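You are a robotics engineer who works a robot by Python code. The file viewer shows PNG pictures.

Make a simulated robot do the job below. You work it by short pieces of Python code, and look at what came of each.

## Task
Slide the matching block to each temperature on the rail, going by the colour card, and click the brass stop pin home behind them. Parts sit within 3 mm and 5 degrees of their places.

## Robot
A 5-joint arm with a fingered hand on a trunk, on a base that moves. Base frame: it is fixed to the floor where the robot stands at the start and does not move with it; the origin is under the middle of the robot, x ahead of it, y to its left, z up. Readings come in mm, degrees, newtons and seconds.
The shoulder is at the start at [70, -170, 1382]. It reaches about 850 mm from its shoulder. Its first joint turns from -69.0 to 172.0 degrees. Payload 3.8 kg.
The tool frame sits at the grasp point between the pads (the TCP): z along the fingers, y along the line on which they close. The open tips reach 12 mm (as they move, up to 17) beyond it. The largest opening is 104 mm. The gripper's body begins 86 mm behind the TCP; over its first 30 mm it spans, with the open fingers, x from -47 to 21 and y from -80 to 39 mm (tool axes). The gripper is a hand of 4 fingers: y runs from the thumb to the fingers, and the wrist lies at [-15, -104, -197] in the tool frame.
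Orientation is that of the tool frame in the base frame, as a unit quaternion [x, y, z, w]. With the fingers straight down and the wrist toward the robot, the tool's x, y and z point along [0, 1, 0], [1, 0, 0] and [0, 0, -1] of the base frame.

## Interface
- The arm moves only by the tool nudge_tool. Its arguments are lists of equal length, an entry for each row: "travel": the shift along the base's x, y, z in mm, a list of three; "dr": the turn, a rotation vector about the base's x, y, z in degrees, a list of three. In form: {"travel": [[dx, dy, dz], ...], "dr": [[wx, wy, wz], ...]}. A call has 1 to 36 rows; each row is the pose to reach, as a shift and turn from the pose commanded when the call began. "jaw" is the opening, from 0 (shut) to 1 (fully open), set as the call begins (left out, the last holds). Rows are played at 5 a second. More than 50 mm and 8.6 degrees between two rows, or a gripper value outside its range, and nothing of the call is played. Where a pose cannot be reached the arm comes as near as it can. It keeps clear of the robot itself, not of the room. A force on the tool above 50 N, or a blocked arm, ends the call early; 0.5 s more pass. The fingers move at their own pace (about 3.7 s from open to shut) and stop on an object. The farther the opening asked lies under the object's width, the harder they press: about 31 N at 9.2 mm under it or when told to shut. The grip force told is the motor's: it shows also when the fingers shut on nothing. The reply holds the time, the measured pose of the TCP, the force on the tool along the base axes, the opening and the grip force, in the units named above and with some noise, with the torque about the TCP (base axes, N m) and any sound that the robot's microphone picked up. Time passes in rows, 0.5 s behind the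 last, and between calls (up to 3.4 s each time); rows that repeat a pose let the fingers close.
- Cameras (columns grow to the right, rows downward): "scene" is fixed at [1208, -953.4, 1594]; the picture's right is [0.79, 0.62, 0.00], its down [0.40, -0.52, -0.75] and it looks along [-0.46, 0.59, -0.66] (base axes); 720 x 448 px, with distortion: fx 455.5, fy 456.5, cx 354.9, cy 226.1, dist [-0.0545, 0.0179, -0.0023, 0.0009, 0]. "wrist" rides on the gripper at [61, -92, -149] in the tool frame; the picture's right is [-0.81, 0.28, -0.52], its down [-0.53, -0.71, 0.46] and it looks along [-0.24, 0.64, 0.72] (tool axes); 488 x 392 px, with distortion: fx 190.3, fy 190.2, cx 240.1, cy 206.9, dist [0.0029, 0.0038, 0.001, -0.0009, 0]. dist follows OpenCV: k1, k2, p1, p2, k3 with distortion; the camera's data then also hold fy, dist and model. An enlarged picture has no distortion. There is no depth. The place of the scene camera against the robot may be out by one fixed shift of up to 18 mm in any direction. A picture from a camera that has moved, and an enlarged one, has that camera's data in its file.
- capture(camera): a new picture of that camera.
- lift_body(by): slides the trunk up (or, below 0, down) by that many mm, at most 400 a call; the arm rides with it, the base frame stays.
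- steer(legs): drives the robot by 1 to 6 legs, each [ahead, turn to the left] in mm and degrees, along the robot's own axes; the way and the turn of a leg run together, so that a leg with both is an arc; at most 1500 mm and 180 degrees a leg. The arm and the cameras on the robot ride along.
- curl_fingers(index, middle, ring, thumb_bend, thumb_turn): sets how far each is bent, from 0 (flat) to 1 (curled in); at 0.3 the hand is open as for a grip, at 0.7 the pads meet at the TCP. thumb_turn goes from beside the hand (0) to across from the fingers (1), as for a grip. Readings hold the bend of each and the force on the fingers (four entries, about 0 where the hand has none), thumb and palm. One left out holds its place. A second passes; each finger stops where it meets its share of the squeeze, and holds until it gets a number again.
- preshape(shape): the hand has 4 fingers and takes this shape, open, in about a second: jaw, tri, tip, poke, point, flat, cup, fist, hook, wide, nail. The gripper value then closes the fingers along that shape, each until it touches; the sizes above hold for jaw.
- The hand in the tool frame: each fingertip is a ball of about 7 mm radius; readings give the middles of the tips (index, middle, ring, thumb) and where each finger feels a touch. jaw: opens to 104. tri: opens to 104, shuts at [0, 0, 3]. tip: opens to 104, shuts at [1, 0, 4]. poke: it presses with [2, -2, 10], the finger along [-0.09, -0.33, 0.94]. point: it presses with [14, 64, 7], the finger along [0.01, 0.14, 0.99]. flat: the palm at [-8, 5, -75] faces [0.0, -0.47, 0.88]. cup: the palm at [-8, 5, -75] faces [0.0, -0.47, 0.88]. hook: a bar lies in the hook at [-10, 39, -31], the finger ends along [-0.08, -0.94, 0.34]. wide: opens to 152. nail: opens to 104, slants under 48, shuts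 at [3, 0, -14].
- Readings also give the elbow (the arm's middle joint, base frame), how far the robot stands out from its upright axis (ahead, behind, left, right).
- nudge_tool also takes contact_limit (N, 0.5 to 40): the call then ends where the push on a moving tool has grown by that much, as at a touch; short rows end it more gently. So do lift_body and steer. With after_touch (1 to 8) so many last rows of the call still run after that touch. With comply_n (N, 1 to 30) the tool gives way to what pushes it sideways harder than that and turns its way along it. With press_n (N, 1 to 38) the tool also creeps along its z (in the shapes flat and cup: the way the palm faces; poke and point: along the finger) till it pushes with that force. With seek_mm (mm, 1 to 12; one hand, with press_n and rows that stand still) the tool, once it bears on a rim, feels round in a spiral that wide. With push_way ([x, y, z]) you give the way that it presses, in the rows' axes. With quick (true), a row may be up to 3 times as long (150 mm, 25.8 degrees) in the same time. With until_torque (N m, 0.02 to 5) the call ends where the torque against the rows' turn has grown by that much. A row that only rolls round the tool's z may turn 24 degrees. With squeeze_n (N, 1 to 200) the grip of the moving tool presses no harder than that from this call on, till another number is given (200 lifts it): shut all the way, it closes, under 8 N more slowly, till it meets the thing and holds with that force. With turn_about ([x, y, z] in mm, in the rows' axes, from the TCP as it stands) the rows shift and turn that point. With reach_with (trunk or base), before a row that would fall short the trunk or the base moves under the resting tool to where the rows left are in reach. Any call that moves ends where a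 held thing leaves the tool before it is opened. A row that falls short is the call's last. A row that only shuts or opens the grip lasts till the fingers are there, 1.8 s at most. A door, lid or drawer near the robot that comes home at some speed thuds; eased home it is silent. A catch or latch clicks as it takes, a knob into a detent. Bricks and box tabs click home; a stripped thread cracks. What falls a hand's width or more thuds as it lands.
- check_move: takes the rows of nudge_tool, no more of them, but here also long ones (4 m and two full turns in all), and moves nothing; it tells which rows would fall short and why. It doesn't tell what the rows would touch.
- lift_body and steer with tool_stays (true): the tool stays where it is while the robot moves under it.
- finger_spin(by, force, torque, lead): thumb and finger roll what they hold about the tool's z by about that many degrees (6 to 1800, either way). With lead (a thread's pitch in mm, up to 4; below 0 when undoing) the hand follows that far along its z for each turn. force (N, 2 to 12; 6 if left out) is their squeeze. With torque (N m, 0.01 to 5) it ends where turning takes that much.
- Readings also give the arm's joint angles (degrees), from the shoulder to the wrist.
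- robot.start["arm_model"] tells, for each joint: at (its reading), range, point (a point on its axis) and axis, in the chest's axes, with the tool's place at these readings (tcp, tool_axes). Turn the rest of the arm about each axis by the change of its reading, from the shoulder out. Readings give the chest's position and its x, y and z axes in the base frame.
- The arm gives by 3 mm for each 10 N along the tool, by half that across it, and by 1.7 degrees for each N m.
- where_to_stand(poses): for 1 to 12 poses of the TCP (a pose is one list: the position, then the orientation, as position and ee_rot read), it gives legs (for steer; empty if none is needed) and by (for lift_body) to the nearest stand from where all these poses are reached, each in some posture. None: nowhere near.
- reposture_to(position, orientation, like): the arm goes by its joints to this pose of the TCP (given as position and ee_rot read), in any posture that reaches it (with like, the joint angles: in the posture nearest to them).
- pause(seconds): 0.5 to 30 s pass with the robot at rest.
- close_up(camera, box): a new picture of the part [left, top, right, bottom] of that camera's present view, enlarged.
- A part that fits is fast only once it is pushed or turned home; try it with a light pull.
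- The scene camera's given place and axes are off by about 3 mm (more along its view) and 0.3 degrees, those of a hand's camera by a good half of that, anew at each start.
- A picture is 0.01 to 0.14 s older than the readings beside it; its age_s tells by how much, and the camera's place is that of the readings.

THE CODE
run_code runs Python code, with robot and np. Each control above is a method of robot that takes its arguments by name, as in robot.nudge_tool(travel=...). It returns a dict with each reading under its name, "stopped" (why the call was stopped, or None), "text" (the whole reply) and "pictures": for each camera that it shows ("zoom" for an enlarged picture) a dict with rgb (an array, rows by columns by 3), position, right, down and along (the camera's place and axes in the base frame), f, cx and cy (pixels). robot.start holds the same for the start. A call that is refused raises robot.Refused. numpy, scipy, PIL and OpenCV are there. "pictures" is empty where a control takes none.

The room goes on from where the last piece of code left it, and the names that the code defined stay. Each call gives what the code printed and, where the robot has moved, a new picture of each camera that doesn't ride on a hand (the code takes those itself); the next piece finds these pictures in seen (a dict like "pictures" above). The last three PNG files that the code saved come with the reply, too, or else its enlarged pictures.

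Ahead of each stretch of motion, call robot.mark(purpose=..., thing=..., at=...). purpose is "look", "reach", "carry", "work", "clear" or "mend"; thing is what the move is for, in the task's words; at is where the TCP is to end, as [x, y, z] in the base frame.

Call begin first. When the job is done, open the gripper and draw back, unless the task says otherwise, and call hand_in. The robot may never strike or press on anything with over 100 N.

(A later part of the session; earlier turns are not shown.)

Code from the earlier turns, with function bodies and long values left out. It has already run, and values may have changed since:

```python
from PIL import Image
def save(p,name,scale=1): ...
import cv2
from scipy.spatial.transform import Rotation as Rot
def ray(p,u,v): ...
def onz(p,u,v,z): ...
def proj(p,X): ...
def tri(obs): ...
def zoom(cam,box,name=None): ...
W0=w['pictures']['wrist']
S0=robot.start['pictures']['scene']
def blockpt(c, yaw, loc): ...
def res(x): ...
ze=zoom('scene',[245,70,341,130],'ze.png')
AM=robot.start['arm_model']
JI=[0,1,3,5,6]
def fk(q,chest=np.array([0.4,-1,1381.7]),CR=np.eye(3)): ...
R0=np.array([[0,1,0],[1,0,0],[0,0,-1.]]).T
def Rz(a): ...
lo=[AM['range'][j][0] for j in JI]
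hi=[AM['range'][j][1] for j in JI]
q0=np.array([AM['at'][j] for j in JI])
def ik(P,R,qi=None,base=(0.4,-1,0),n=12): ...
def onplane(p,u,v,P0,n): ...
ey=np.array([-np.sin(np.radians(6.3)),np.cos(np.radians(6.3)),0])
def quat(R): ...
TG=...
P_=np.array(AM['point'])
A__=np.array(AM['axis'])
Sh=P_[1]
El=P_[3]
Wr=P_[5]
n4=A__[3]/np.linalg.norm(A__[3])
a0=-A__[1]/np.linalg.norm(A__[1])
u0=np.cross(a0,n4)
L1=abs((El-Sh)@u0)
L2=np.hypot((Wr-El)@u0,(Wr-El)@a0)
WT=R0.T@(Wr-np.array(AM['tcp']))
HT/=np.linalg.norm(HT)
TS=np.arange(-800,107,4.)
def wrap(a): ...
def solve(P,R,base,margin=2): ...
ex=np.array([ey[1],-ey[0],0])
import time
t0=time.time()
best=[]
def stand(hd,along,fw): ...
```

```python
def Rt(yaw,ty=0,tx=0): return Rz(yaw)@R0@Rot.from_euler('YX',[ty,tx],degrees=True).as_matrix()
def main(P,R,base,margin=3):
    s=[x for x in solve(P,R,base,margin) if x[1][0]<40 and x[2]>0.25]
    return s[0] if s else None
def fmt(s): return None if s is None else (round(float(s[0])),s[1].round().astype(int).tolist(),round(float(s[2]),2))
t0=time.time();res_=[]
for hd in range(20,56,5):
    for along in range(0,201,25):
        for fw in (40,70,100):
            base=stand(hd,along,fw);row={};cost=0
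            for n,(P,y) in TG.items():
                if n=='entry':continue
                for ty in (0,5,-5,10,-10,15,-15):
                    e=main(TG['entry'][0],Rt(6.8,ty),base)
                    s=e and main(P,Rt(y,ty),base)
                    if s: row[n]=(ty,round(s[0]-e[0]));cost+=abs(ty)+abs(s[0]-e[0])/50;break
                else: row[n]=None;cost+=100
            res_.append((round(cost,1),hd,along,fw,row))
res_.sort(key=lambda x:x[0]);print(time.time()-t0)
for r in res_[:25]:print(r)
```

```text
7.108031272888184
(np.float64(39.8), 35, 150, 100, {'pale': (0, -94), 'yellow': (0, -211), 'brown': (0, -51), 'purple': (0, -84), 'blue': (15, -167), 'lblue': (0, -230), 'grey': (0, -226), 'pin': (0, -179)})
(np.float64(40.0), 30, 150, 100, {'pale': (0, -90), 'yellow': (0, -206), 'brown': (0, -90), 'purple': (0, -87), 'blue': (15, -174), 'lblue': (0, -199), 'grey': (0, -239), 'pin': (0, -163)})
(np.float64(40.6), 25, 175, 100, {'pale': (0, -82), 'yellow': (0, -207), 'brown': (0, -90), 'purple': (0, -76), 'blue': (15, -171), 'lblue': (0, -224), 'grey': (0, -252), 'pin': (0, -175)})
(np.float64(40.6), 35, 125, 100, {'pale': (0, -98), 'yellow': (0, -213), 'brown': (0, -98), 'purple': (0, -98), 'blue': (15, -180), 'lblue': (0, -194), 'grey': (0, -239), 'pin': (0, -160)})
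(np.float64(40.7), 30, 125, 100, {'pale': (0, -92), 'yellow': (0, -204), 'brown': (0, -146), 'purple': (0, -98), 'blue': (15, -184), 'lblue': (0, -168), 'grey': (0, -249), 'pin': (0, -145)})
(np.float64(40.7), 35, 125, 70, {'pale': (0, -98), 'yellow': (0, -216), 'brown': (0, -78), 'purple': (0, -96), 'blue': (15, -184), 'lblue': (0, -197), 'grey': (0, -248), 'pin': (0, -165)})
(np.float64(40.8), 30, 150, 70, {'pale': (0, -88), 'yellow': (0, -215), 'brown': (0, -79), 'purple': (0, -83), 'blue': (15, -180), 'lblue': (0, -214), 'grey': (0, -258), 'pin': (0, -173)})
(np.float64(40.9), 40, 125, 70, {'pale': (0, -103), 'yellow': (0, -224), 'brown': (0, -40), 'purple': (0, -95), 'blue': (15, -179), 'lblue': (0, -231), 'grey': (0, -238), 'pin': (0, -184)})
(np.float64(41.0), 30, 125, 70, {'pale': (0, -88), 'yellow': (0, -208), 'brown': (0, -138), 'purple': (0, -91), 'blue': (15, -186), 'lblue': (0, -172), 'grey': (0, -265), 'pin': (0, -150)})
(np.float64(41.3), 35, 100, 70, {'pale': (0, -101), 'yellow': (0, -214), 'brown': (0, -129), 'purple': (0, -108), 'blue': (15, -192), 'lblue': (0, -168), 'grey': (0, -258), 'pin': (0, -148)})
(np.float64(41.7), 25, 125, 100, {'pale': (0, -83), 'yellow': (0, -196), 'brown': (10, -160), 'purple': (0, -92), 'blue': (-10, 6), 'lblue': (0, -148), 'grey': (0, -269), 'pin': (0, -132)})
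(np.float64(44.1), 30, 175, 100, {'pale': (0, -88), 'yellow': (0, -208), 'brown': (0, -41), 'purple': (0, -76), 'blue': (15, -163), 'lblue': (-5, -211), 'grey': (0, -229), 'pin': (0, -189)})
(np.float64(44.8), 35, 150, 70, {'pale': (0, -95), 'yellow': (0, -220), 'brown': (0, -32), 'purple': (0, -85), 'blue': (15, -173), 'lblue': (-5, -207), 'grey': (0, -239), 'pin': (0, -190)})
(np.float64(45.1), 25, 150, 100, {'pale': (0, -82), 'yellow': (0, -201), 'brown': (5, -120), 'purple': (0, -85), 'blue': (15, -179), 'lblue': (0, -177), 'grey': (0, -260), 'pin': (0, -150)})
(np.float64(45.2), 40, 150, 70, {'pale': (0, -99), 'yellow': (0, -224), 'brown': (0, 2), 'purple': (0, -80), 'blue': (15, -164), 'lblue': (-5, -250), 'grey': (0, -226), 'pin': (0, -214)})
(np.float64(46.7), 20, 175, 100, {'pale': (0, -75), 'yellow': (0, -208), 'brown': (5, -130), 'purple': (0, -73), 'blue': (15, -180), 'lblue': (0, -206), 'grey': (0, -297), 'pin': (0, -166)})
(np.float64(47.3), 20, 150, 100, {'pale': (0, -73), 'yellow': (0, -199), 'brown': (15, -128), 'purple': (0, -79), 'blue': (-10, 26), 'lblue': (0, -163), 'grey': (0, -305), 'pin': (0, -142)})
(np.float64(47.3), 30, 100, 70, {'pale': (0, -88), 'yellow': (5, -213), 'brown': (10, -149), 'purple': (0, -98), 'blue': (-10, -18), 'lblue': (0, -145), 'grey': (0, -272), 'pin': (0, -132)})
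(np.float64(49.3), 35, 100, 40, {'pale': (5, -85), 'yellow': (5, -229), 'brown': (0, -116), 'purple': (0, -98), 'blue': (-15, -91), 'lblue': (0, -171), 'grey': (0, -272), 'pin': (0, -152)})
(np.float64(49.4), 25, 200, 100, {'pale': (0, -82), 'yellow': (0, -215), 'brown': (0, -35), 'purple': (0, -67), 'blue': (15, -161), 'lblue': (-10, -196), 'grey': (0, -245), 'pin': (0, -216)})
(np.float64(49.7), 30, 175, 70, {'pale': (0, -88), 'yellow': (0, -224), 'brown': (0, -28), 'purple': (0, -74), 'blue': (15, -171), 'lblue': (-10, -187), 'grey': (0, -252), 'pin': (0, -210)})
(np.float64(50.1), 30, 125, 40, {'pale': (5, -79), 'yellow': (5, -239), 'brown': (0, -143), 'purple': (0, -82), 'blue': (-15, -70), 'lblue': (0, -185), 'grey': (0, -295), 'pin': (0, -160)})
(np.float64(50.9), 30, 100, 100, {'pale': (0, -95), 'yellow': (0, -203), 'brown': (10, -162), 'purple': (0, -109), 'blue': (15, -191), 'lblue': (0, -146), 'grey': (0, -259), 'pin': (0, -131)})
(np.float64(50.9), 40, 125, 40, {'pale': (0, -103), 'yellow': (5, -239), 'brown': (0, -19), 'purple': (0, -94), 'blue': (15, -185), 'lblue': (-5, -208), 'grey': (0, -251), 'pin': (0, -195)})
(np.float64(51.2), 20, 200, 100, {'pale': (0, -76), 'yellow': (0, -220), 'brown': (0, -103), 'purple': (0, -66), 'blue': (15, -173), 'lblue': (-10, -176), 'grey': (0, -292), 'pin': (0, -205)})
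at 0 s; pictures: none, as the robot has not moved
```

```python
CAMP=R0.T@(W0['position']-np.array(robot.start['position']));CAMR=R0.T@np.array([W0['right'],W0['down'],W0['along']]).T
print(CAMP)
def wcam(P,R):
    M=R@CAMR
    return dict(position=P+R@CAMP,right=M[:,0],down=M[:,1],along=M[:,2],f=190.3,cx=240.1,cy=206.9)
mask=np.ones((392,488),np.uint8)
cv2.fillPoly(mask,[np.array([(204,318),(205,295),(235,262),(250,225),(240,203),(240,185),(275,158),(300,152),(350,170),(410,182),(440,167),(488,158),(488,392),(385,392),(365,330),(335,290),(305,255),(265,280),(245,305),(215,320)])],0)
mask[0]=0;mask[-1]=0;mask[:,0]=0;mask[:,-1]=0
DT=cv2.distanceTransform(mask,cv2.DIST_L2,3)
CC=np.array([[516,-490,848],[668,-477,1112],[712,-897,1110],[561,-913,850.]])
CP=np.array([(1-a)*((1-b)*CC[0]+b*CC[1])+a*((1-b)*CC[3]+b*CC[2]) for a in np.linspace(.03,.97,5) for b in np.linspace(.03,.97,4)])
def vis(P,R):
    c=wcam(P,R);X=(CP-c['position'])@(R@CAMR)
    if X[:,2].min()<20:return 0
    uv=X[:,:2]/X[:,2:]*190.3+[240.1,206.9]
    if uv.min()<0 or uv[:,0].max()>487 or uv[:,1].max()>391:return 0
    return DT[uv[:,1].astype(int),uv[:,0].astype(int)].min()
B1=stand(35,125,70);print(B1)
for n,(P,y) in TG.items():print(n,fmt(main(P,Rt(y),B1)))
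for ty,tx,dy in [(15,0,0),(10,0,5),(5,0,10),(0,0,12),(8,5,0),(8,-5,0),(8,5,5),(8,-5,5),(0,-10,0)]: print('blue',ty,tx,dy,fmt(main(TG['blue'][0],Rt(-13.4+dy,ty,tx),B1,0)),fmt(main(TG['entry'][0],Rt(6.8,ty,tx),B1,0)))
er=Rz(6.8)@[0,1,0]
for s in range(0,260,30):print(s,fmt(main(np.array([556,-300,893])+er*s,Rt(6.8),B1)))
qp=main(TG['pale'][0],Rt(-17.4),B1)[1]
rng=np.random.default_rng(1);out=[]
for bi,base in enumerate([(0.4,-1,0),B1]):
    o=[]
    for i in range(12000):
        s=rng.uniform(0,1);q=q0+(qp-q0)*s+rng.normal(size=5)*rng.uniform(0,30)
        if np.any(q<np.array(lo)+3) or np.any(q>np.array(hi)-3):continue
        P,R,_=fk(q,np.array([base[0],base[1],1381.7]),Rz(base[2]))
        if vis(P,R)>6:
            o.append((np.linalg.norm(q-q0)+np.linalg.norm(q-qp)-np.linalg.norm(qp-q0),q,P,Rot.from_matrix(R@R0.T).as_rotvec(degrees=True),vis(P,R)))
    o.sort(key=lambda x:x[0]);print('base',base)
    for x in o[:8]:print(x)
```

```text
[  62.5  -90.7 -149.4]
(np.float64(55.86047799548193), np.float64(131.92652120827063), 35)
entry (75, [-46, 59, 60, 11, 81], 0.72)
pale (-23, [-60, 80, 67, -6, 125], 0.75)
yellow (-141, [-62, 104, 57, 14, 132], 0.64)
brown (-3, [-3, 37, 93, -94, 97], 0.95)
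purple (-21, [-58, 83, 81, -15, 119], 0.8)
blue None
lblue (-122, [-55, 78, 28, 70, 67], 0.42)
grey (-174, [-51, 108, 70, 28, 98], 0.6)
pin (-90, [-54, 80, 39, 31, 108], 0.51)
blue 15 0 0 (-147, [-62, 111, 69, 2, 160], 0.75) (37, [-48, 63, 51, 33, 94], 0.73)
blue 10 0 5 (-142, [-64, 113, 67, 3, 156], 0.75) (51, [-48, 62, 54, 25, 90], 0.74)
blue 5 0 10 None (63, [-47, 61, 58, 18, 86], 0.73)
blue 0 0 12 None (75, [-46, 59, 60, 11, 81], 0.72)
blue 8 5 0 None (35, [-55, 68, 60, 21, 96], 0.77)
blue 8 -5 0 None (80, [-40, 55, 48, 26, 80], 0.7)
blue 8 5 5 None (35, [-55, 68, 60, 21, 96], 0.77)
blue 8 -5 5 (-139, [-63, 112, 73, -7, 153], 0.82) (80, [-40, 55, 48, 26, 80], 0.7)
blue 0 -10 0 None None
0 (76, [-46, 59, 60, 11, 81], 0.72)
30 (87, [-46, 58, 65, 5, 79], 0.71)
60 (94, [-45, 56, 71, -1, 77], 0.69)
90 (99, [-44, 54, 76, -6, 76], 0.65)
120 (100, [-43, 53, 81, -12, 74], 0.6)
150 (97, [-43, 51, 86, -17, 73], 0.52)
180 (91, [-42, 50, 92, -23, 71], 0.43)
210 (78, [-42, 49, 98, -30, 70], 0.32)
240 None
base (0.4, -1, 0)
(np.float64(39.76051619137883), array([-44.8,  98.5, 115.1, -71.5, 135.2]), array([ 438.3, -549.7, 1075.9]), array([ -9. , -28.9, -54.1]), np.float32(6.0179))
base (np.float64(55.86047799548193), np.float64(131.92652120827063), 35)
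(np.float64(96.47948404802756), array([-56.9,  58.9,  99.2, -92.5, 126.4]), array([ 433.5, -361.4,  908.9]), array([-35.3, -12.4, -61.3]), np.float32(6.8465))
at 0 s; pictures: none, as the robot has not moved
```

```python
CP=np.array([(1-a)*((1-b)*CC[0]+b*CC[1])+a*((1-b)*CC[3]+b*CC[2]) for a in np.linspace(.05,.92,5) for b in np.linspace(.05,.95,4)])
def ang(Ra,Rb): return np.degrees(Rot.from_matrix(Ra@Rb.T).magnitude())
rng=np.random.default_rng(2);t0=time.time()
for base in [(0.4,-1,0),B1]:
    ch=np.array([base[0],base[1],1381.7]);CR=Rz(base[2])
    Pa,Ra,_=fk(q0,ch,CR);Pb,Rb,_=fk(qp,ch,CR);Pb[2]+=40
    def cost(q):
        if np.any(q<np.array(lo)+3) or np.any(q>np.array(hi)-3):return 1e9
        P,R,_=fk(q,ch,CR)
        if vis(P,R)<5 or P[2]<960:return 1e9
        return np.linalg.norm(P-Pa)+np.linalg.norm(P-Pb)-np.linalg.norm(Pa-Pb)+3*(ang(R,Ra)+ang(R,Rb)-ang(Ra,Rb))
    o=[]
    for i in range(15000):
        q=rng.uniform([-63,50,60,-112,60],[0,144,141,0,169]);c=cost(q)
        if c<1e8:o.append((c,q))
    o.sort(key=lambda x:x[0]);print(base,len(o))
    for c,q in o[:4]:
        for i in range(1500):
            q2=q+rng.normal(size=5)*rng.choice([1,3,6]);c2=cost(q2)
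            if c2<c:c,q=c2,q2
        P,R,pts=fk(q,ch,CR);print(round(c),q,P,Rot.from_matrix(R@R0.T).as_rotvec(degrees=True),'cam',wcam(P,R)['position'])
print(time.time()-t0)
```

```text
(0.4, -1, 0) 135
44 [-52.8  86.  140.1 -87.5 122. ] [ 298.3 -418.1 1016.9] [ -8.5  -9.4 -49.9] cam [ 276.5 -281.4 1140.7]
43 [-44.2  74.1 139.6 -87.9 110. ] [ 306.9 -412.1 1015.3] [ -6.4  -9.6 -51.7] cam [ 286.5 -278.8 1142.8]
42 [-45.4  75.6 139.7 -87.1 112.4] [ 307.  -410.6 1014.9] [ -5.5  -9.8 -51.7] cam [ 285.2 -278.8 1143.8]
43 [-58.   93.2 140.3 -83.6 136.7] [ 301.5 -402.3 1010.4] [ -1.6  -9.7 -52.3] cam [ 276.4 -278.6 1146.4]
(np.float64(55.86047799548193), np.float64(131.92652120827063), 35) 97
89 [-26.5  61.1 134.7 -98.7  60.3] [ 576.2  -53.6 1035.8] [-28.9  -7.7  -1.2] cam [ 471.2   72.1 1123.1]
105 [-49.6  84.5 135.4 -93.1  91.6] [ 563.1  -93.3 1027.9] [-30.6 -11.3  -1. ] cam [ 451.2   33.2 1105. ]
92 [-32.6  68.3 139.2 -99.1  71.2] [ 564.6  -54.  1049.4] [-27.3 -10.6  -1.8] cam [ 454.6   68.8 1134.7]
102 [-39.8  76.7 132.3 -93.1  82.6] [ 589.1  -89.  1034.7] [-29.3 -12.6  -4.4] cam [ 480.5   40.6 1111.2]
4.089371919631958
at 0 s; pictures: none, as the robot has not moved
```

```python
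ST=dict(P=np.array(robot.start['position'],float),R=R0.copy(),last=robot.start)
ST['P']=np.array([0.4,-1,1381.7])+np.array(AM['tcp'])
def chest(r=None):
    r=r or ST['last'];return np.array(r['chest position'],float),np.array(r['chest axes'],float).T
def qnow(r=None):
    r=r or ST['last'];return np.array(r['joint angles'])[JI]
def Rnow(r=None):
    r=r or ST['last'];return Rot.from_quat(r['ee_rot']).as_matrix()
def rows(poses):
    return dict(travel=[[float(x) for x in (P-ST['P'])] for P,R in poses],dr=[[float(x) for x in Rot.from_matrix(R@ST['R'].T).as_rotvec(degrees=True)] for P,R in poses])
def rep(r):
    ST['last']=r
    print('t',r['time'],'stop',r['stopped'],'pos',r['position'],'err',np.array(r['position'])-ST['P'],'rerr',Rot.from_matrix(Rnow(r)@ST['R'].T).as_rotvec(degrees=True),'F',r['force'],'gap',r['finger_gap'],r['gripper_force'],'ff',r['finger forces'],'q',qnow(r),'chest',r['chest position'],{k:v for k,v in r.items() if k not in robot.start and k!='pictures'})
def go(poses,**kw):
    r=robot.nudge_tool(**rows(poses),**kw)
    if r['stopped'] is None: ST['P'],ST['R']=poses[-1][0].copy(),poses[-1][1].copy()
    else: ST['P'],ST['R']=np.array(r['position'],float),Rnow(r)
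    rep(r);return r
def resample(dense,step=35,astep=6,ease=True):
    d=np.r_[0,np.cumsum([max(np.linalg.norm(b[0]-a[0])/step,ang(a[1],b[1])/astep,1e-6) for a,b in zip(dense[:-1],dense[1:])])]
    n=int(np.ceil(d[-1]))
    w=np.ones(max(n,1))
    if ease: w=np.r_[0.4,0.8,np.ones(max(n-2,0)),0.7,0.3]
    s=np.cumsum(w)/w.sum()*d[-1]
    return [dense[min(int(np.argmin(np.abs(d-x))),len(dense)-1)] for x in s[:-1]]+[dense[-1]]
def jpath(qa,qb,**kw):
    ch,CR=chest()
    return resample([fk(qa+(qb-qa)*s,ch,CR)[:2] for s in np.linspace(0,1,200)],**kw)
ql=np.array([-52,85,137,-89,122.])
P,R,_=fk(ql);print(P,vis(P,R))
path=jpath(q0,ql);print(len(path),robot.check_move(**rows(path))['text'])
print('sink foot',onz(S0,323,150,0),'cab',onz(S0,340,143,0),'left cab',onz(S0,113,272,0),onz(S0,215,200,0))
zoom('scene',[170,0,410,240],'room.png');
```

```text
[ 298.5 -444.  1015.1] 0
12 every row is in reach
fingertips at the last pose, as now bent (base frame): [[337.0, -485.0, 1026.0], [324.0, -496.0, 1027.0], [310.0, -505.0, 1032.0], [264.0, -398.0, 998.0]]
sink foot [-548.9  955.4    0. ] cab [-516.7 1092.5    0. ] left cab [-629.8 -502.3    0. ] [-686.1  170.6    0. ]
at 0 s; pictures: scene, room.png
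```

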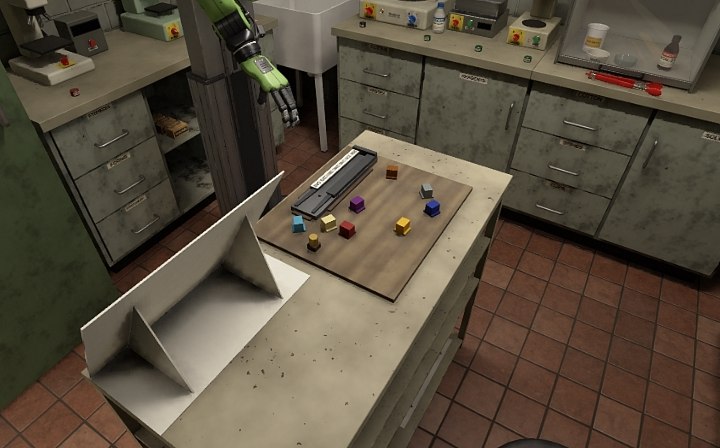

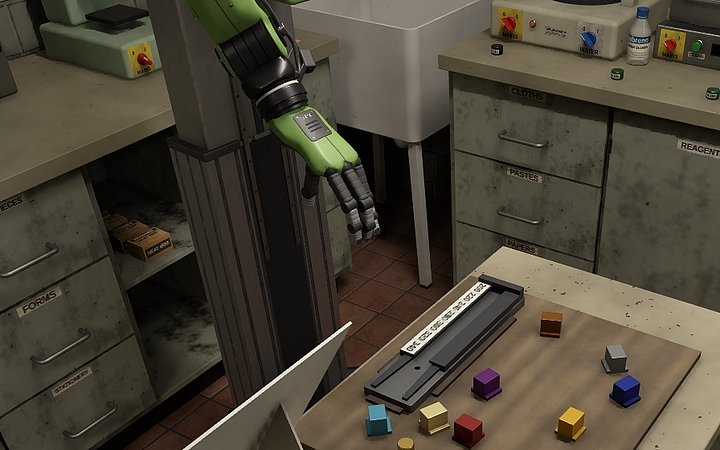

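```python
rng=np.random.default_rng(3);qc=np.array([-52.8,86,139,-87.5,122.]);o=[]
for i in range(8000):
    q=qc+rng.normal(size=5)*[4,5,2,4,6]
    if q[2]>140 or q[0]<-62:continue
    P,R,_=fk(q);o.append((vis(P,R)-0.3*np.linalg.norm(q-qc),vis(P,R),q,P))
o.sort(key=lambda x:-x[0])
for x in o[:5]:print(x)
ql=o[0][2];P,R,_=fk(ql);print(proj(wcam(P,R),CC))
path=jpath(q0,ql);print(len(path),robot.check_move(**rows(path))['text'])
```

```text
(np.float64(33.82193648539484), np.float32(39.155014), array([-46.6,  88.6, 134.8, -97.8, 134.1]), array([ 337.2, -485.6, 1066.5]))
(np.float64(32.5268221975372), np.float32(38.07361), array([ -46.3,   92.1,  137.4, -102.2,  115.4]), array([ 332.7, -485.8, 1087.7]))
(np.float64(26.439991499282392), np.float32(31.515), array([-45.8,  86.9, 139.4, -99.9, 131. ]), array([ 328.2, -460.6, 1070.1]))
(np.float64(26.210837454040693), np.float32(30.56), array([ -46.3,   87.9,  139.5, -100.2,  123.8]), array([ 324. , -462.9, 1070.1]))
(np.float64(25.461346361122885), np.float32(29.605), array([-46.1,  86.1, 138.9, -99.2, 124.9]), array([ 321.7, -462.4, 1063.1]))
[[ 80.2 264.1]
 [ 33.1  28.2]
 [204.5 109. ]
 [204.5 200.5]]
15 every row is in reach
fingertips at the last pose, as now bent (base frame): [[363.0, -531.0, 1089.0], [348.0, -540.0, 1088.0], [332.0, -545.0, 1090.0], [317.0, -437.0, 1038.0]]
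at 0 s; pictures: scene
```

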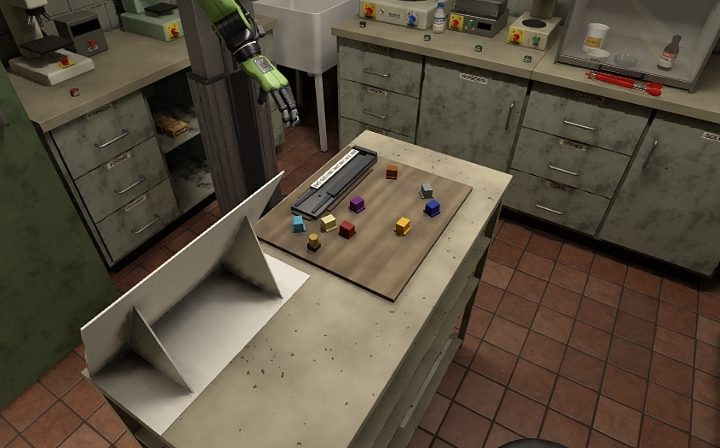

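```python
ql=np.array([-48,88,136,-94,129.]);P,R,_=fk(ql);print(vis(P,R),proj(wcam(P,R),CC))
path=jpath(q0,ql)
def mark(p,t,at): robot.mark(purpose=p,thing=t,at=[round(float(x),1) for x in at])
mark('look','colour card',path[-1][0])
r=go(path);print(r['text'],r['pictures'].keys())
W1=robot.capture(camera='wrist')['pictures']['wrist'];save(W1,'w.png',2)
card=zoom('wrist',[0,0,300,260]);save(card,'card.png',2)
```

```text
21.965 [[105.5 231.4]
 [ 89.9  12.1]
 [231.5 101.5]
 [221.4 191.2]]
t 3.1 stop None pos [329.8, -466.7, 1049.5] err [-0.8  0.2 -0.8] rerr [-0.1  0.1  0.2] F [0.2, 0.2, -0.9] gap 103.7 0.2 ff [0.0, 0.1, 0.1, 0.0, 0.1, 0.0] q [-48.4  88.5 136.1 -94.1 129.3] chest [-0.1, -1.3, 1381.7] {"joints allow a turn about the tool's z of": [0.0, 0.0]}
time: 3.1
position: [329.8, -466.7, 1049.5]
ee_rot: [0.948, 0.254, 0.05, 0.185]
force: [0.2, 0.2, -0.9]
torque: [-0.03, -0.01, -0.01]
finger_gap: 103.7
gripper_force: 0.2
shape: jaw
bend: [0.3, 0.3, 0.3, 0.3, 0.97]
finger forces: [0.0, 0.1, 0.1, 0.0, 0.1, 0.0]
fingertips: [[6.7, 58.9, 3.0], [-10.7, 58.9, 3.7], [-28.0, 59.0, 0.2], [-0.8, -59.6, 2.7]]
joint angles: [-48.4, 88.5, 0.0, 136.1, 0.0, -94.1, 129.3]
elbow: [81.1, -506.7, 1349.7]
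joints allow a turn about the tool's z of: [0.0, 0.0]
trunk travel left (down, up): [-834.0, 106.0]
robot x, y, heading: [4.4, 1.3, 0.0]
stands out: [373.0, 272.0, 309.0, 578.0]
chest position: [-0.1, -1.3, 1381.7]
chest axes: [[1.0, 0.0001, 0.0003], [-0.0001, 1.0, 0.0004], [-0.0003, -0.0004, 1.0]] dict_keys([])
at 3 s; pictures: scene, w.png, card.png
```

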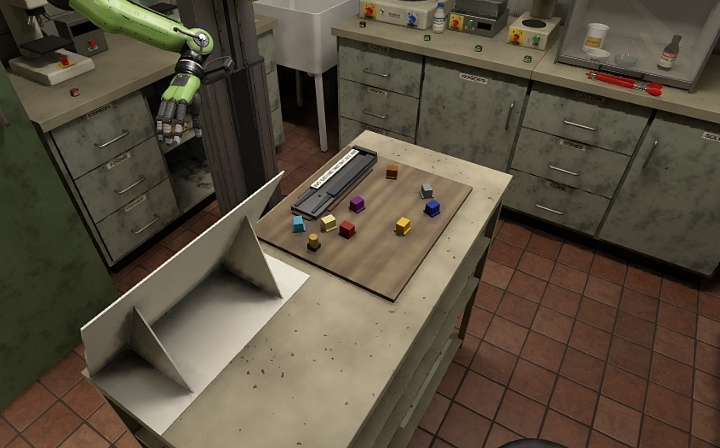

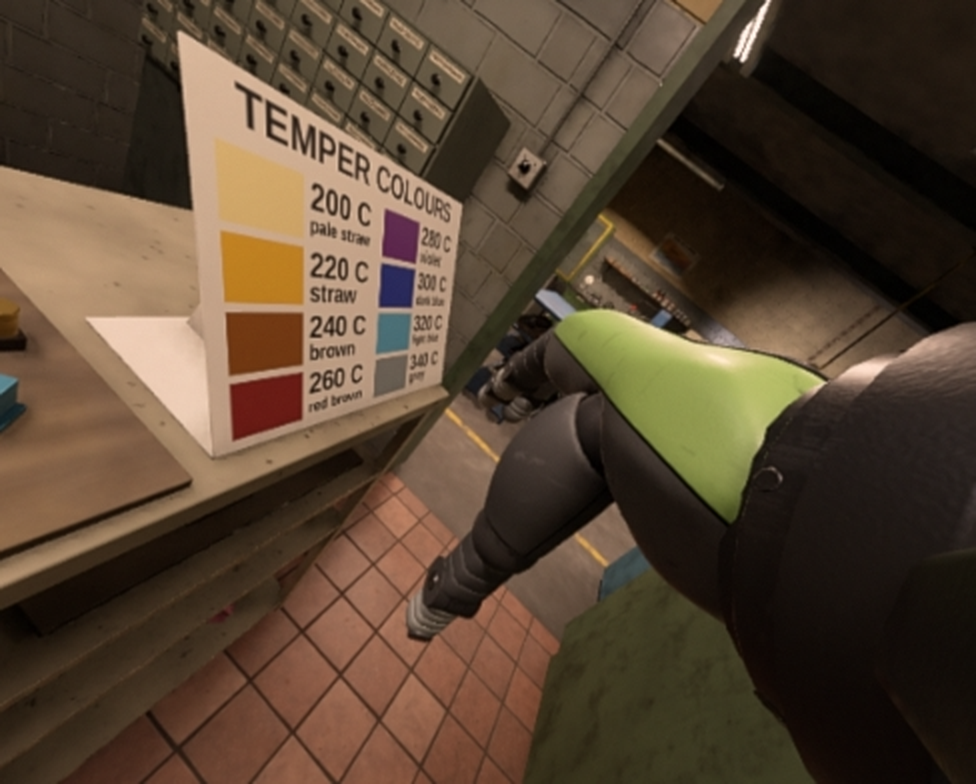

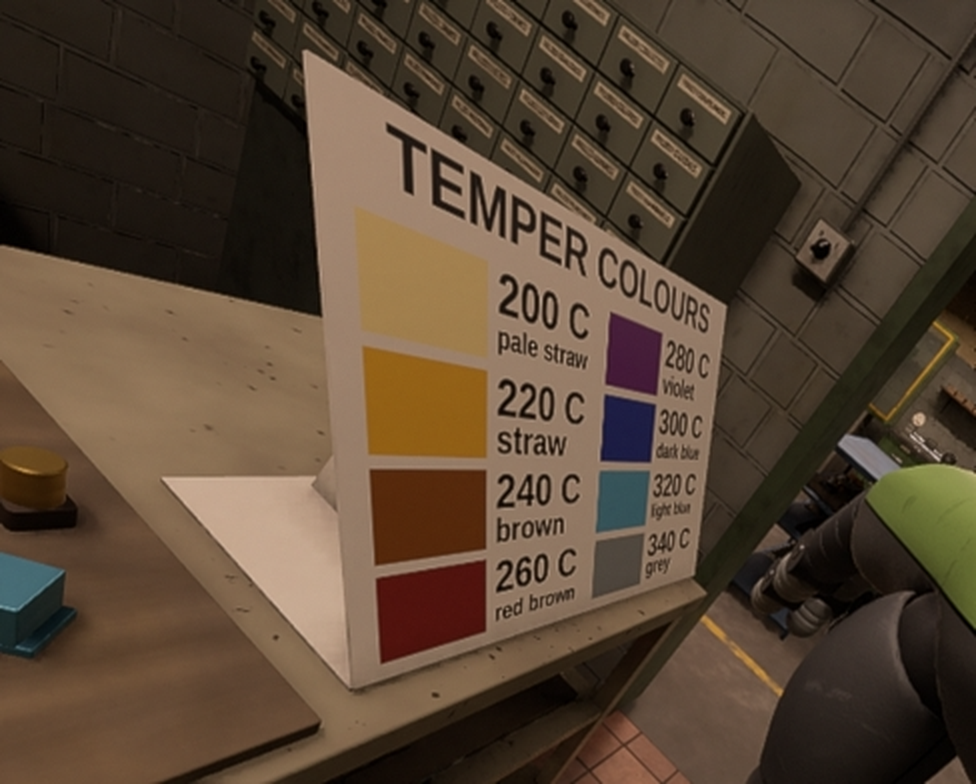

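```python
W1a=zoom('wrist',[0,140,120,250]);save(W1a,'a.png',2)
R_look=ST['last']
Sh1=zoom('scene',[135,90,231,150],'b.png')
for st in [(30,150,70),(30,135,80),(30,125,70),(27,160,85),(32,135,80),(30,150,90)]:
    B=stand(*st);print('---',st,np.array(B))
    print({n:fmt(main(P,Rt(y),B,1)) for n,(P,y) in TG.items()})
    print('blue',[(a,fmt(main(TG['blue'][0],Rt(-13.4+a[2],a[0],a[1]),B,1))) for a in [(15,0,0),(12,0,0),(10,-3,3),(-10,0,0),(-13,0,0)]])
    print('slide',[ (lambda m: m and round(m[0]))(main(np.array([556,-300,893])+er*s,Rt(6.8),B)) for s in range(0,260,20)])
```

```text
--- (30, 150, 70) [ 53.1 156.8  30. ]
{'entry': (37, [-50, 68, 65, 10, 86], 0.74), 'pale': (-51, [-62, 87, 66, -3, 128], 0.77), 'yellow': (-178, [-62, 110, 54, 19, 134], 0.57), 'brown': (-42, [1, 37, 97, -98, 91], 0.81), 'purple': (-47, [-59, 91, 81, -12, 122], 0.83), 'blue': None, 'lblue': (-177, [-55, 85, 25, 76, 71], 0.31), 'grey': (-222, [-49, 115, 68, 34, 101], 0.51), 'pin': (-137, [-56, 87, 37, 35, 112], 0.45)}
blue [((15, 0, 0), (-179, [-61, 117, 66, 7, 161], 0.7)), ((12, 0, 0), (-164, [-65, 119, 66, 5, 163], 0.73)), ((10, -3, 3), (-167, [-63, 118, 69, 1, 158], 0.76)), ((-10, 0, 0), None), ((-13, 0, 0), None)]
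slide [38, 44, 49, 53, 54, 54, 52, 48, 41, 32, 21, 5, -13]
--- (30, 135, 80) [ 64.7 143.   30. ]
{'entry': (50, [-49, 65, 67, 8, 83], 0.74), 'pale': (-39, [-61, 86, 70, -7, 126], 0.79), 'yellow': (-158, [-62, 110, 59, 14, 133], 0.64), 'brown': (-65, [1, 37, 103, -104, 91], 0.74), 'purple': (-40, [-59, 90, 85, -16, 121], 0.84), 'blue': None, 'lblue': (-133, [-56, 83, 33, 68, 68], 0.43), 'grey': (-205, [-49, 114, 73, 29, 100], 0.56), 'pin': (-105, [-55, 85, 43, 29, 109], 0.53)}
blue [((15, 0, 0), (-165, [-61, 117, 71, 2, 161], 0.75)), ((12, 0, 0), (-151, [-65, 119, 70, 0, 163], 0.79)), ((10, -3, 3), (-154, [-63, 118, 73, -4, 158], 0.81)), ((-10, 0, 0), None), ((-13, 0, 0), (43, [36, 34, 21, -33, 24], 0.66))]
slide [51, 57, 61, 64, 64, 63, 60, 55, 48, 37, 23, 4, -18]
--- (30, 125, 70) [ 55.9 131.9  30. ]
{'entry': (45, [-49, 67, 70, 5, 85], 0.74), 'pale': (-43, [-62, 88, 72, -8, 129], 0.8), 'yellow': (-163, [-63, 112, 59, 14, 135], 0.64), 'brown': (-94, [4, 37, 105, -109, 89], 0.61), 'purple': (-46, [-60, 93, 86, -17, 124], 0.86), 'blue': None, 'lblue': (-127, [-56, 83, 35, 66, 69], 0.47), 'grey': (-220, [-49, 117, 72, 30, 103], 0.53), 'pin': (-105, [-56, 86, 45, 27, 111], 0.54)}
blue [((15, 0, 0), (-171, [-62, 119, 70, 3, 164], 0.75)), ((12, 0, 0), None), ((10, -3, 3), (-159, [-64, 121, 72, -3, 160], 0.81)), ((-10, 0, 0), None), ((-13, 0, 0), (27, [36, 34, 26, -38, 25], 0.67))]
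slide [46, 50, 53, 54, 54, 51, 46, 39, 30, 17, 1, -19, -41]
--- (27, 160, 85) [ 66.9 168.4  27. ]
{'entry': (29, [-50, 70, 67, 10, 86], 0.75), 'pale': (-56, [-61, 89, 68, -3, 127], 0.78), 'yellow': (-181, [-62, 112, 56, 18, 133], 0.58), 'brown': (-69, [2, 37, 102, -103, 88], 0.74), 'purple': (-52, [-59, 93, 83, -13, 121], 0.84), 'blue': None, 'lblue': (-181, [-55, 87, 27, 76, 70], 0.32), 'grey': (-230, [-48, 117, 71, 33, 101], 0.51), 'pin': (-141, [-56, 89, 39, 35, 111], 0.46)}
blue [((15, 0, 0), (-184, [-60, 119, 69, 6, 160], 0.71)), ((12, 0, 0), (-169, [-64, 121, 68, 4, 162], 0.74)), ((10, -3, 3), (-172, [-62, 120, 71, 0, 157], 0.77)), ((-10, 0, 0), None), ((-13, 0, 0), None)]
slide [29, 36, 41, 44, 46, 45, 43, 39, 32, 23, 12, -3, -21]
--- (32, 135, 80) [ 64.7 143.   32. ]
{'entry': (62, [-48, 62, 63, 10, 82], 0.73), 'pale': (-31, [-60, 82, 68, -6, 125], 0.77), 'yellow': (-148, [-62, 106, 58, 14, 131], 0.64), 'brown': (-30, [-2, 37, 98, -98, 94], 0.87), 'purple': (-30, [-58, 86, 83, -15, 119], 0.82), 'blue': None, 'lblue': (-130, [-56, 80, 30, 70, 67], 0.42), 'grey': (-186, [-50, 111, 72, 28, 98], 0.59), 'pin': (-99, [-55, 82, 41, 31, 108], 0.52)}
blue [((15, 0, 0), (-155, [-61, 113, 70, 2, 159], 0.76)), ((12, 0, 0), (-143, [-65, 116, 70, 0, 161], 0.79)), ((10, -3, 3), (-146, [-63, 115, 72, -4, 156], 0.81)), ((-10, 0, 0), None), ((-13, 0, 0), (51, [39, 35, 12, -27, 24], 0.58))]
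slide [63, 70, 75, 79, 81, 82, 81, 78, 73, 65, 54, 38, 15]
--- (30, 150, 90) [ 73. 159.  30.]
{'entry': (53, [-48, 64, 64, 11, 82], 0.74), 'pale': (-36, [-60, 83, 68, -4, 124], 0.76), 'yellow': (-155, [-61, 107, 58, 15, 130], 0.63), 'brown': (-32, [-3, 37, 100, -98, 93], 0.89), 'purple': (-33, [-58, 86, 83, -14, 117], 0.82), 'blue': None, 'lblue': (-149, [-56, 82, 28, 73, 68], 0.37), 'grey': (-191, [-50, 112, 72, 29, 98], 0.58), 'pin': (-112, [-55, 84, 39, 33, 109], 0.49)}
blue [((15, 0, 0), (-160, [-60, 114, 71, 2, 158], 0.74)), ((12, 0, 0), (-148, [-64, 116, 70, 0, 160], 0.78)), ((10, -3, 3), (-151, [-62, 115, 73, -3, 155], 0.8)), ((-10, 0, 0), None), ((-13, 0, 0), None)]
slide [54, 62, 67, 72, 74, 75, 74, 72, 67, 60, 50, 36, 17]
at 3 s; pictures: a.png, b.png
```

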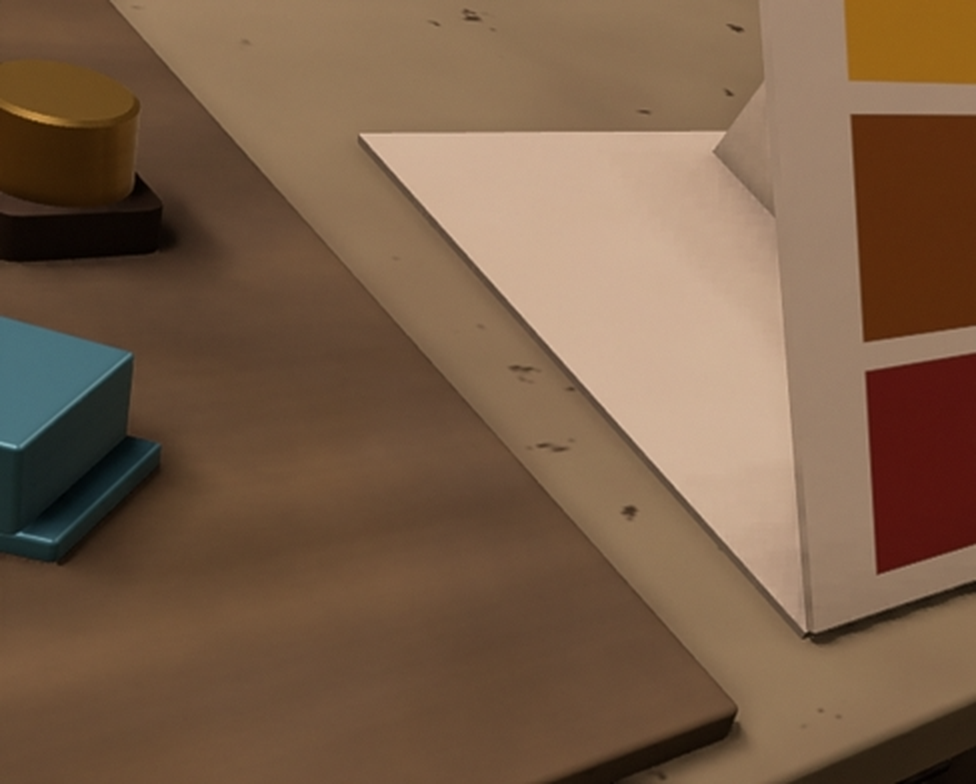

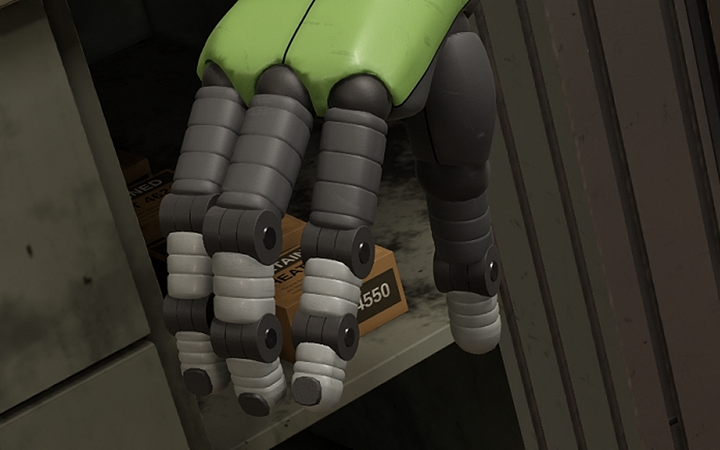

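```python
B=stand(30,135,80)
Pn=Rz(30)@ST['P']+np.array([B[0],B[1],0])
mark('reach','pale straw block',Pn)
r=robot.steer(legs=[[0,65.7],[157,0],[0,-35.7]]);print(r['text']);rep(r)
r=robot.preshape(shape='tri');print(r['text']);rep(r)
W2=robot.capture(camera='wrist')['pictures']['wrist'];save(W2,'w.png',2)
uv=proj(S0,r['position'])[0];zoom('scene',[uv[0]-48,uv[1]-40,uv[0]+48,uv[1]+20],'b.png');
```

```text
time: 8.9
position: [581.2, -98.8, 1050.5]
ee_rot: [0.853, 0.487, 0.097, 0.164]
force: [0.2, -0.4, 0.0]
torque: [0.02, 0.01, 0.03]
finger_gap: 103.7
gripper_force: 0.1
shape: jaw
bend: [0.3, 0.3, 0.3, 0.3, 0.97]
finger forces: [0.0, 0.0, 0.0, 0.1, 0.0, 0.0]
fingertips: [[6.7, 58.9, 3.0], [-10.7, 58.9, 3.7], [-28.0, 59.0, 0.2], [-0.8, -59.6, 2.7]]
joint angles: [-47.8, 87.6, 0.0, 136.1, 0.0, -94.3, 128.7]
elbow: [388.9, -257.4, 1350.4]
trunk travel left (down, up): [-834.0, 106.0]
robot x, y, heading: [65.9, 143.7, 29.7]
stands out: [372.0, 272.0, 309.0, 578.0]
chest position: [63.4, 142.4, 1381.7]
chest axes: [[0.8677, 0.4972, 0.0006], [-0.4972, 0.8677, 0.0005], [-0.0002, -0.0008, 1.0]]
t 8.9 stop None pos [581.2, -98.8, 1050.5] err [250.6 368.1   0.2] rerr [ 0.1 -0.  29.7] F [0.2, -0.4, 0.0] gap 103.7 0.1 ff [0.0, 0.0, 0.0, 0.1, 0.0, 0.0] q [-47.8  87.6 136.1 -94.3 128.7] chest [63.4, 142.4, 1381.7] {}
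time: 9.8
position: [582.1, -97.6, 1050.1]
ee_rot: [0.853, 0.487, 0.096, 0.165]
force: [-0.3, -0.2, 0.3]
torque: [-0.04, 0.0, -0.02]
finger_gap: 101.9
gripper_force: 0.0
shape: tri
bend: [0.31, 0.3, 0.92, 0.3, 0.97]
finger forces: [0.0, 0.0, 0.0, 0.1, 0.0, 0.1]
fingertips: [[8.5, 58.0, 3.0], [-9.0, 59.1, 3.8], [-24.9, -6.5, -51.5], [-0.8, -59.6, 2.7]]
joint angles: [-47.7, 87.5, 0.0, 136.1, 0.0, -94.3, 128.6]
elbow: [388.9, -257.4, 1350.4]
trunk travel left (down, up): [-834.0, 106.0]
robot x, y, heading: [65.9, 143.7, 29.7]
stands out: [375.0, 272.0, 309.0, 578.0]
chest position: [64.9, 142.5, 1382.2]
chest axes: [[0.8675, 0.4974, -0.0001], [-0.4974, 0.8675, 0.0002], [0.0002, -0.0001, 1.0]]
t 9.8 stop None pos [582.1, -97.6, 1050.1] err [251.5 369.3  -0.2] rerr [-0.   0.1 29.6] F [-0.3, -0.2, 0.3] gap 101.9 0.0 ff [0.0, 0.0, 0.0, 0.1, 0.0, 0.1] q [-47.7  87.5 136.1 -94.3 128.6] chest [64.9, 142.5, 1382.2] {}
at 10 s; pictures: scene, w.png, b.png
```

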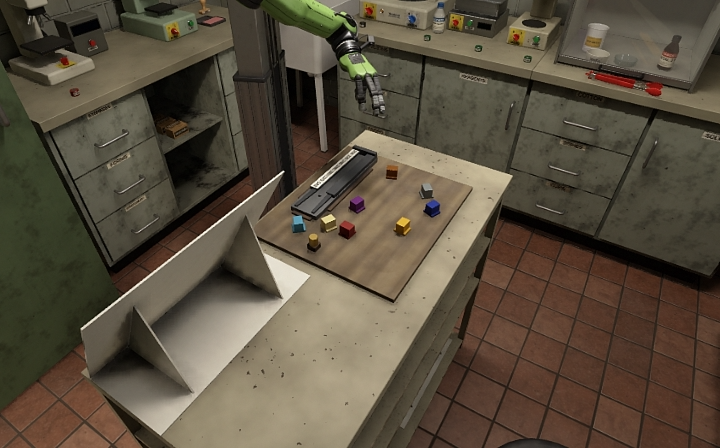

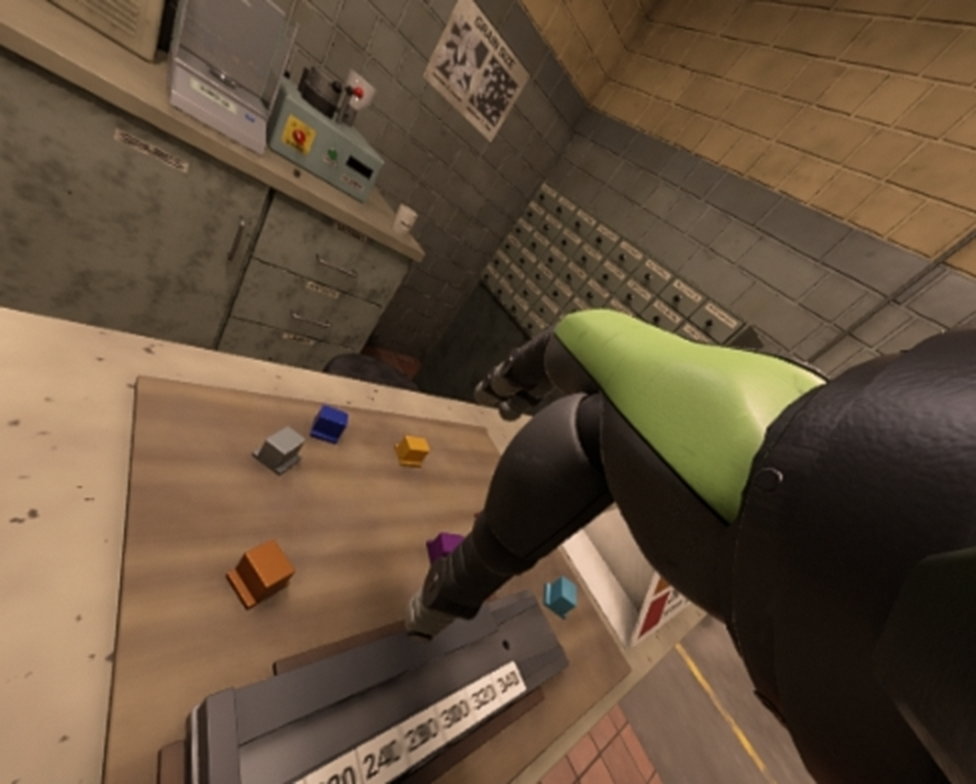

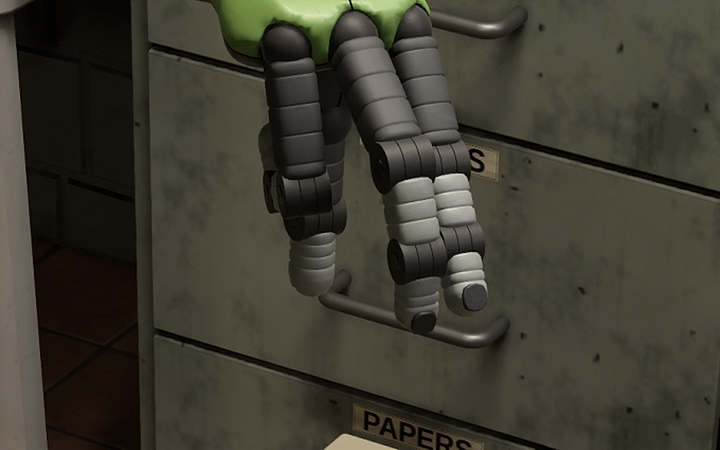

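```python
R_st=ST['last']
Sh2=zoom('scene',[uv[0]-48,uv[1]-40,uv[0]+48,uv[1]+20])
def tips(r): return np.array(r['position'])+np.array(r['fingertips'])@Rnow(r).T
ims=[]
for p,r in [(ze,robot.start),(Sh1,R_look),(Sh2,R_st)]:
    im=cv2.resize(p['rgb'],None,fx=2,fy=2,interpolation=cv2.INTER_CUBIC);im=np.clip(im*1.8,0,255).astype(np.uint8)
    T=tips(r);U=proj(p,T);print(U.tolist())
    for X,u in zip(T,U):
        rad=7*p['f']/((X-p['position'])@p['along'])
        cv2.circle(im,(int(u[0]*2+.5),int(u[1]*2+.5)),int(rad*2),(255,0,0),1)
    c=U[[0,1,3]];c=((c.max(0)+c.min(0))).astype(int)
    ims.append(cv2.getRectSubPix(im,(760,380),(float(c[0]),float(c[1]))))
Image.fromarray(np.vstack(ims)).save('a.png')
W2a=zoom('wrist',[105,190,225,310]);save(W2a,'b.png',2)
W2b=zoom('wrist',[215,275,315,360]);save(W2b,'c.png',2)
```

```text
[[381.5167006410898, 412.22309066023126], [344.66372472014115, 434.81902209639077], [306.27324643988425, 446.1770688384088], [115.20566904710563, 315.7410651311842]]
[[320.41008436448374, 421.4905457500795], [265.97348302407113, 419.6544729416314], [210.66373561081468, 404.00106378549253], [475.29640489544795, 364.07675620904433]]
[[449.87418444319997, 323.0437540992548], [402.22980636794864, 335.260806314741], [264.5379167901285, 163.4208714208728], [298.0558929522169, 304.7489890880079]]
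at 10 s; pictures: a.png, b.png, c.png
```

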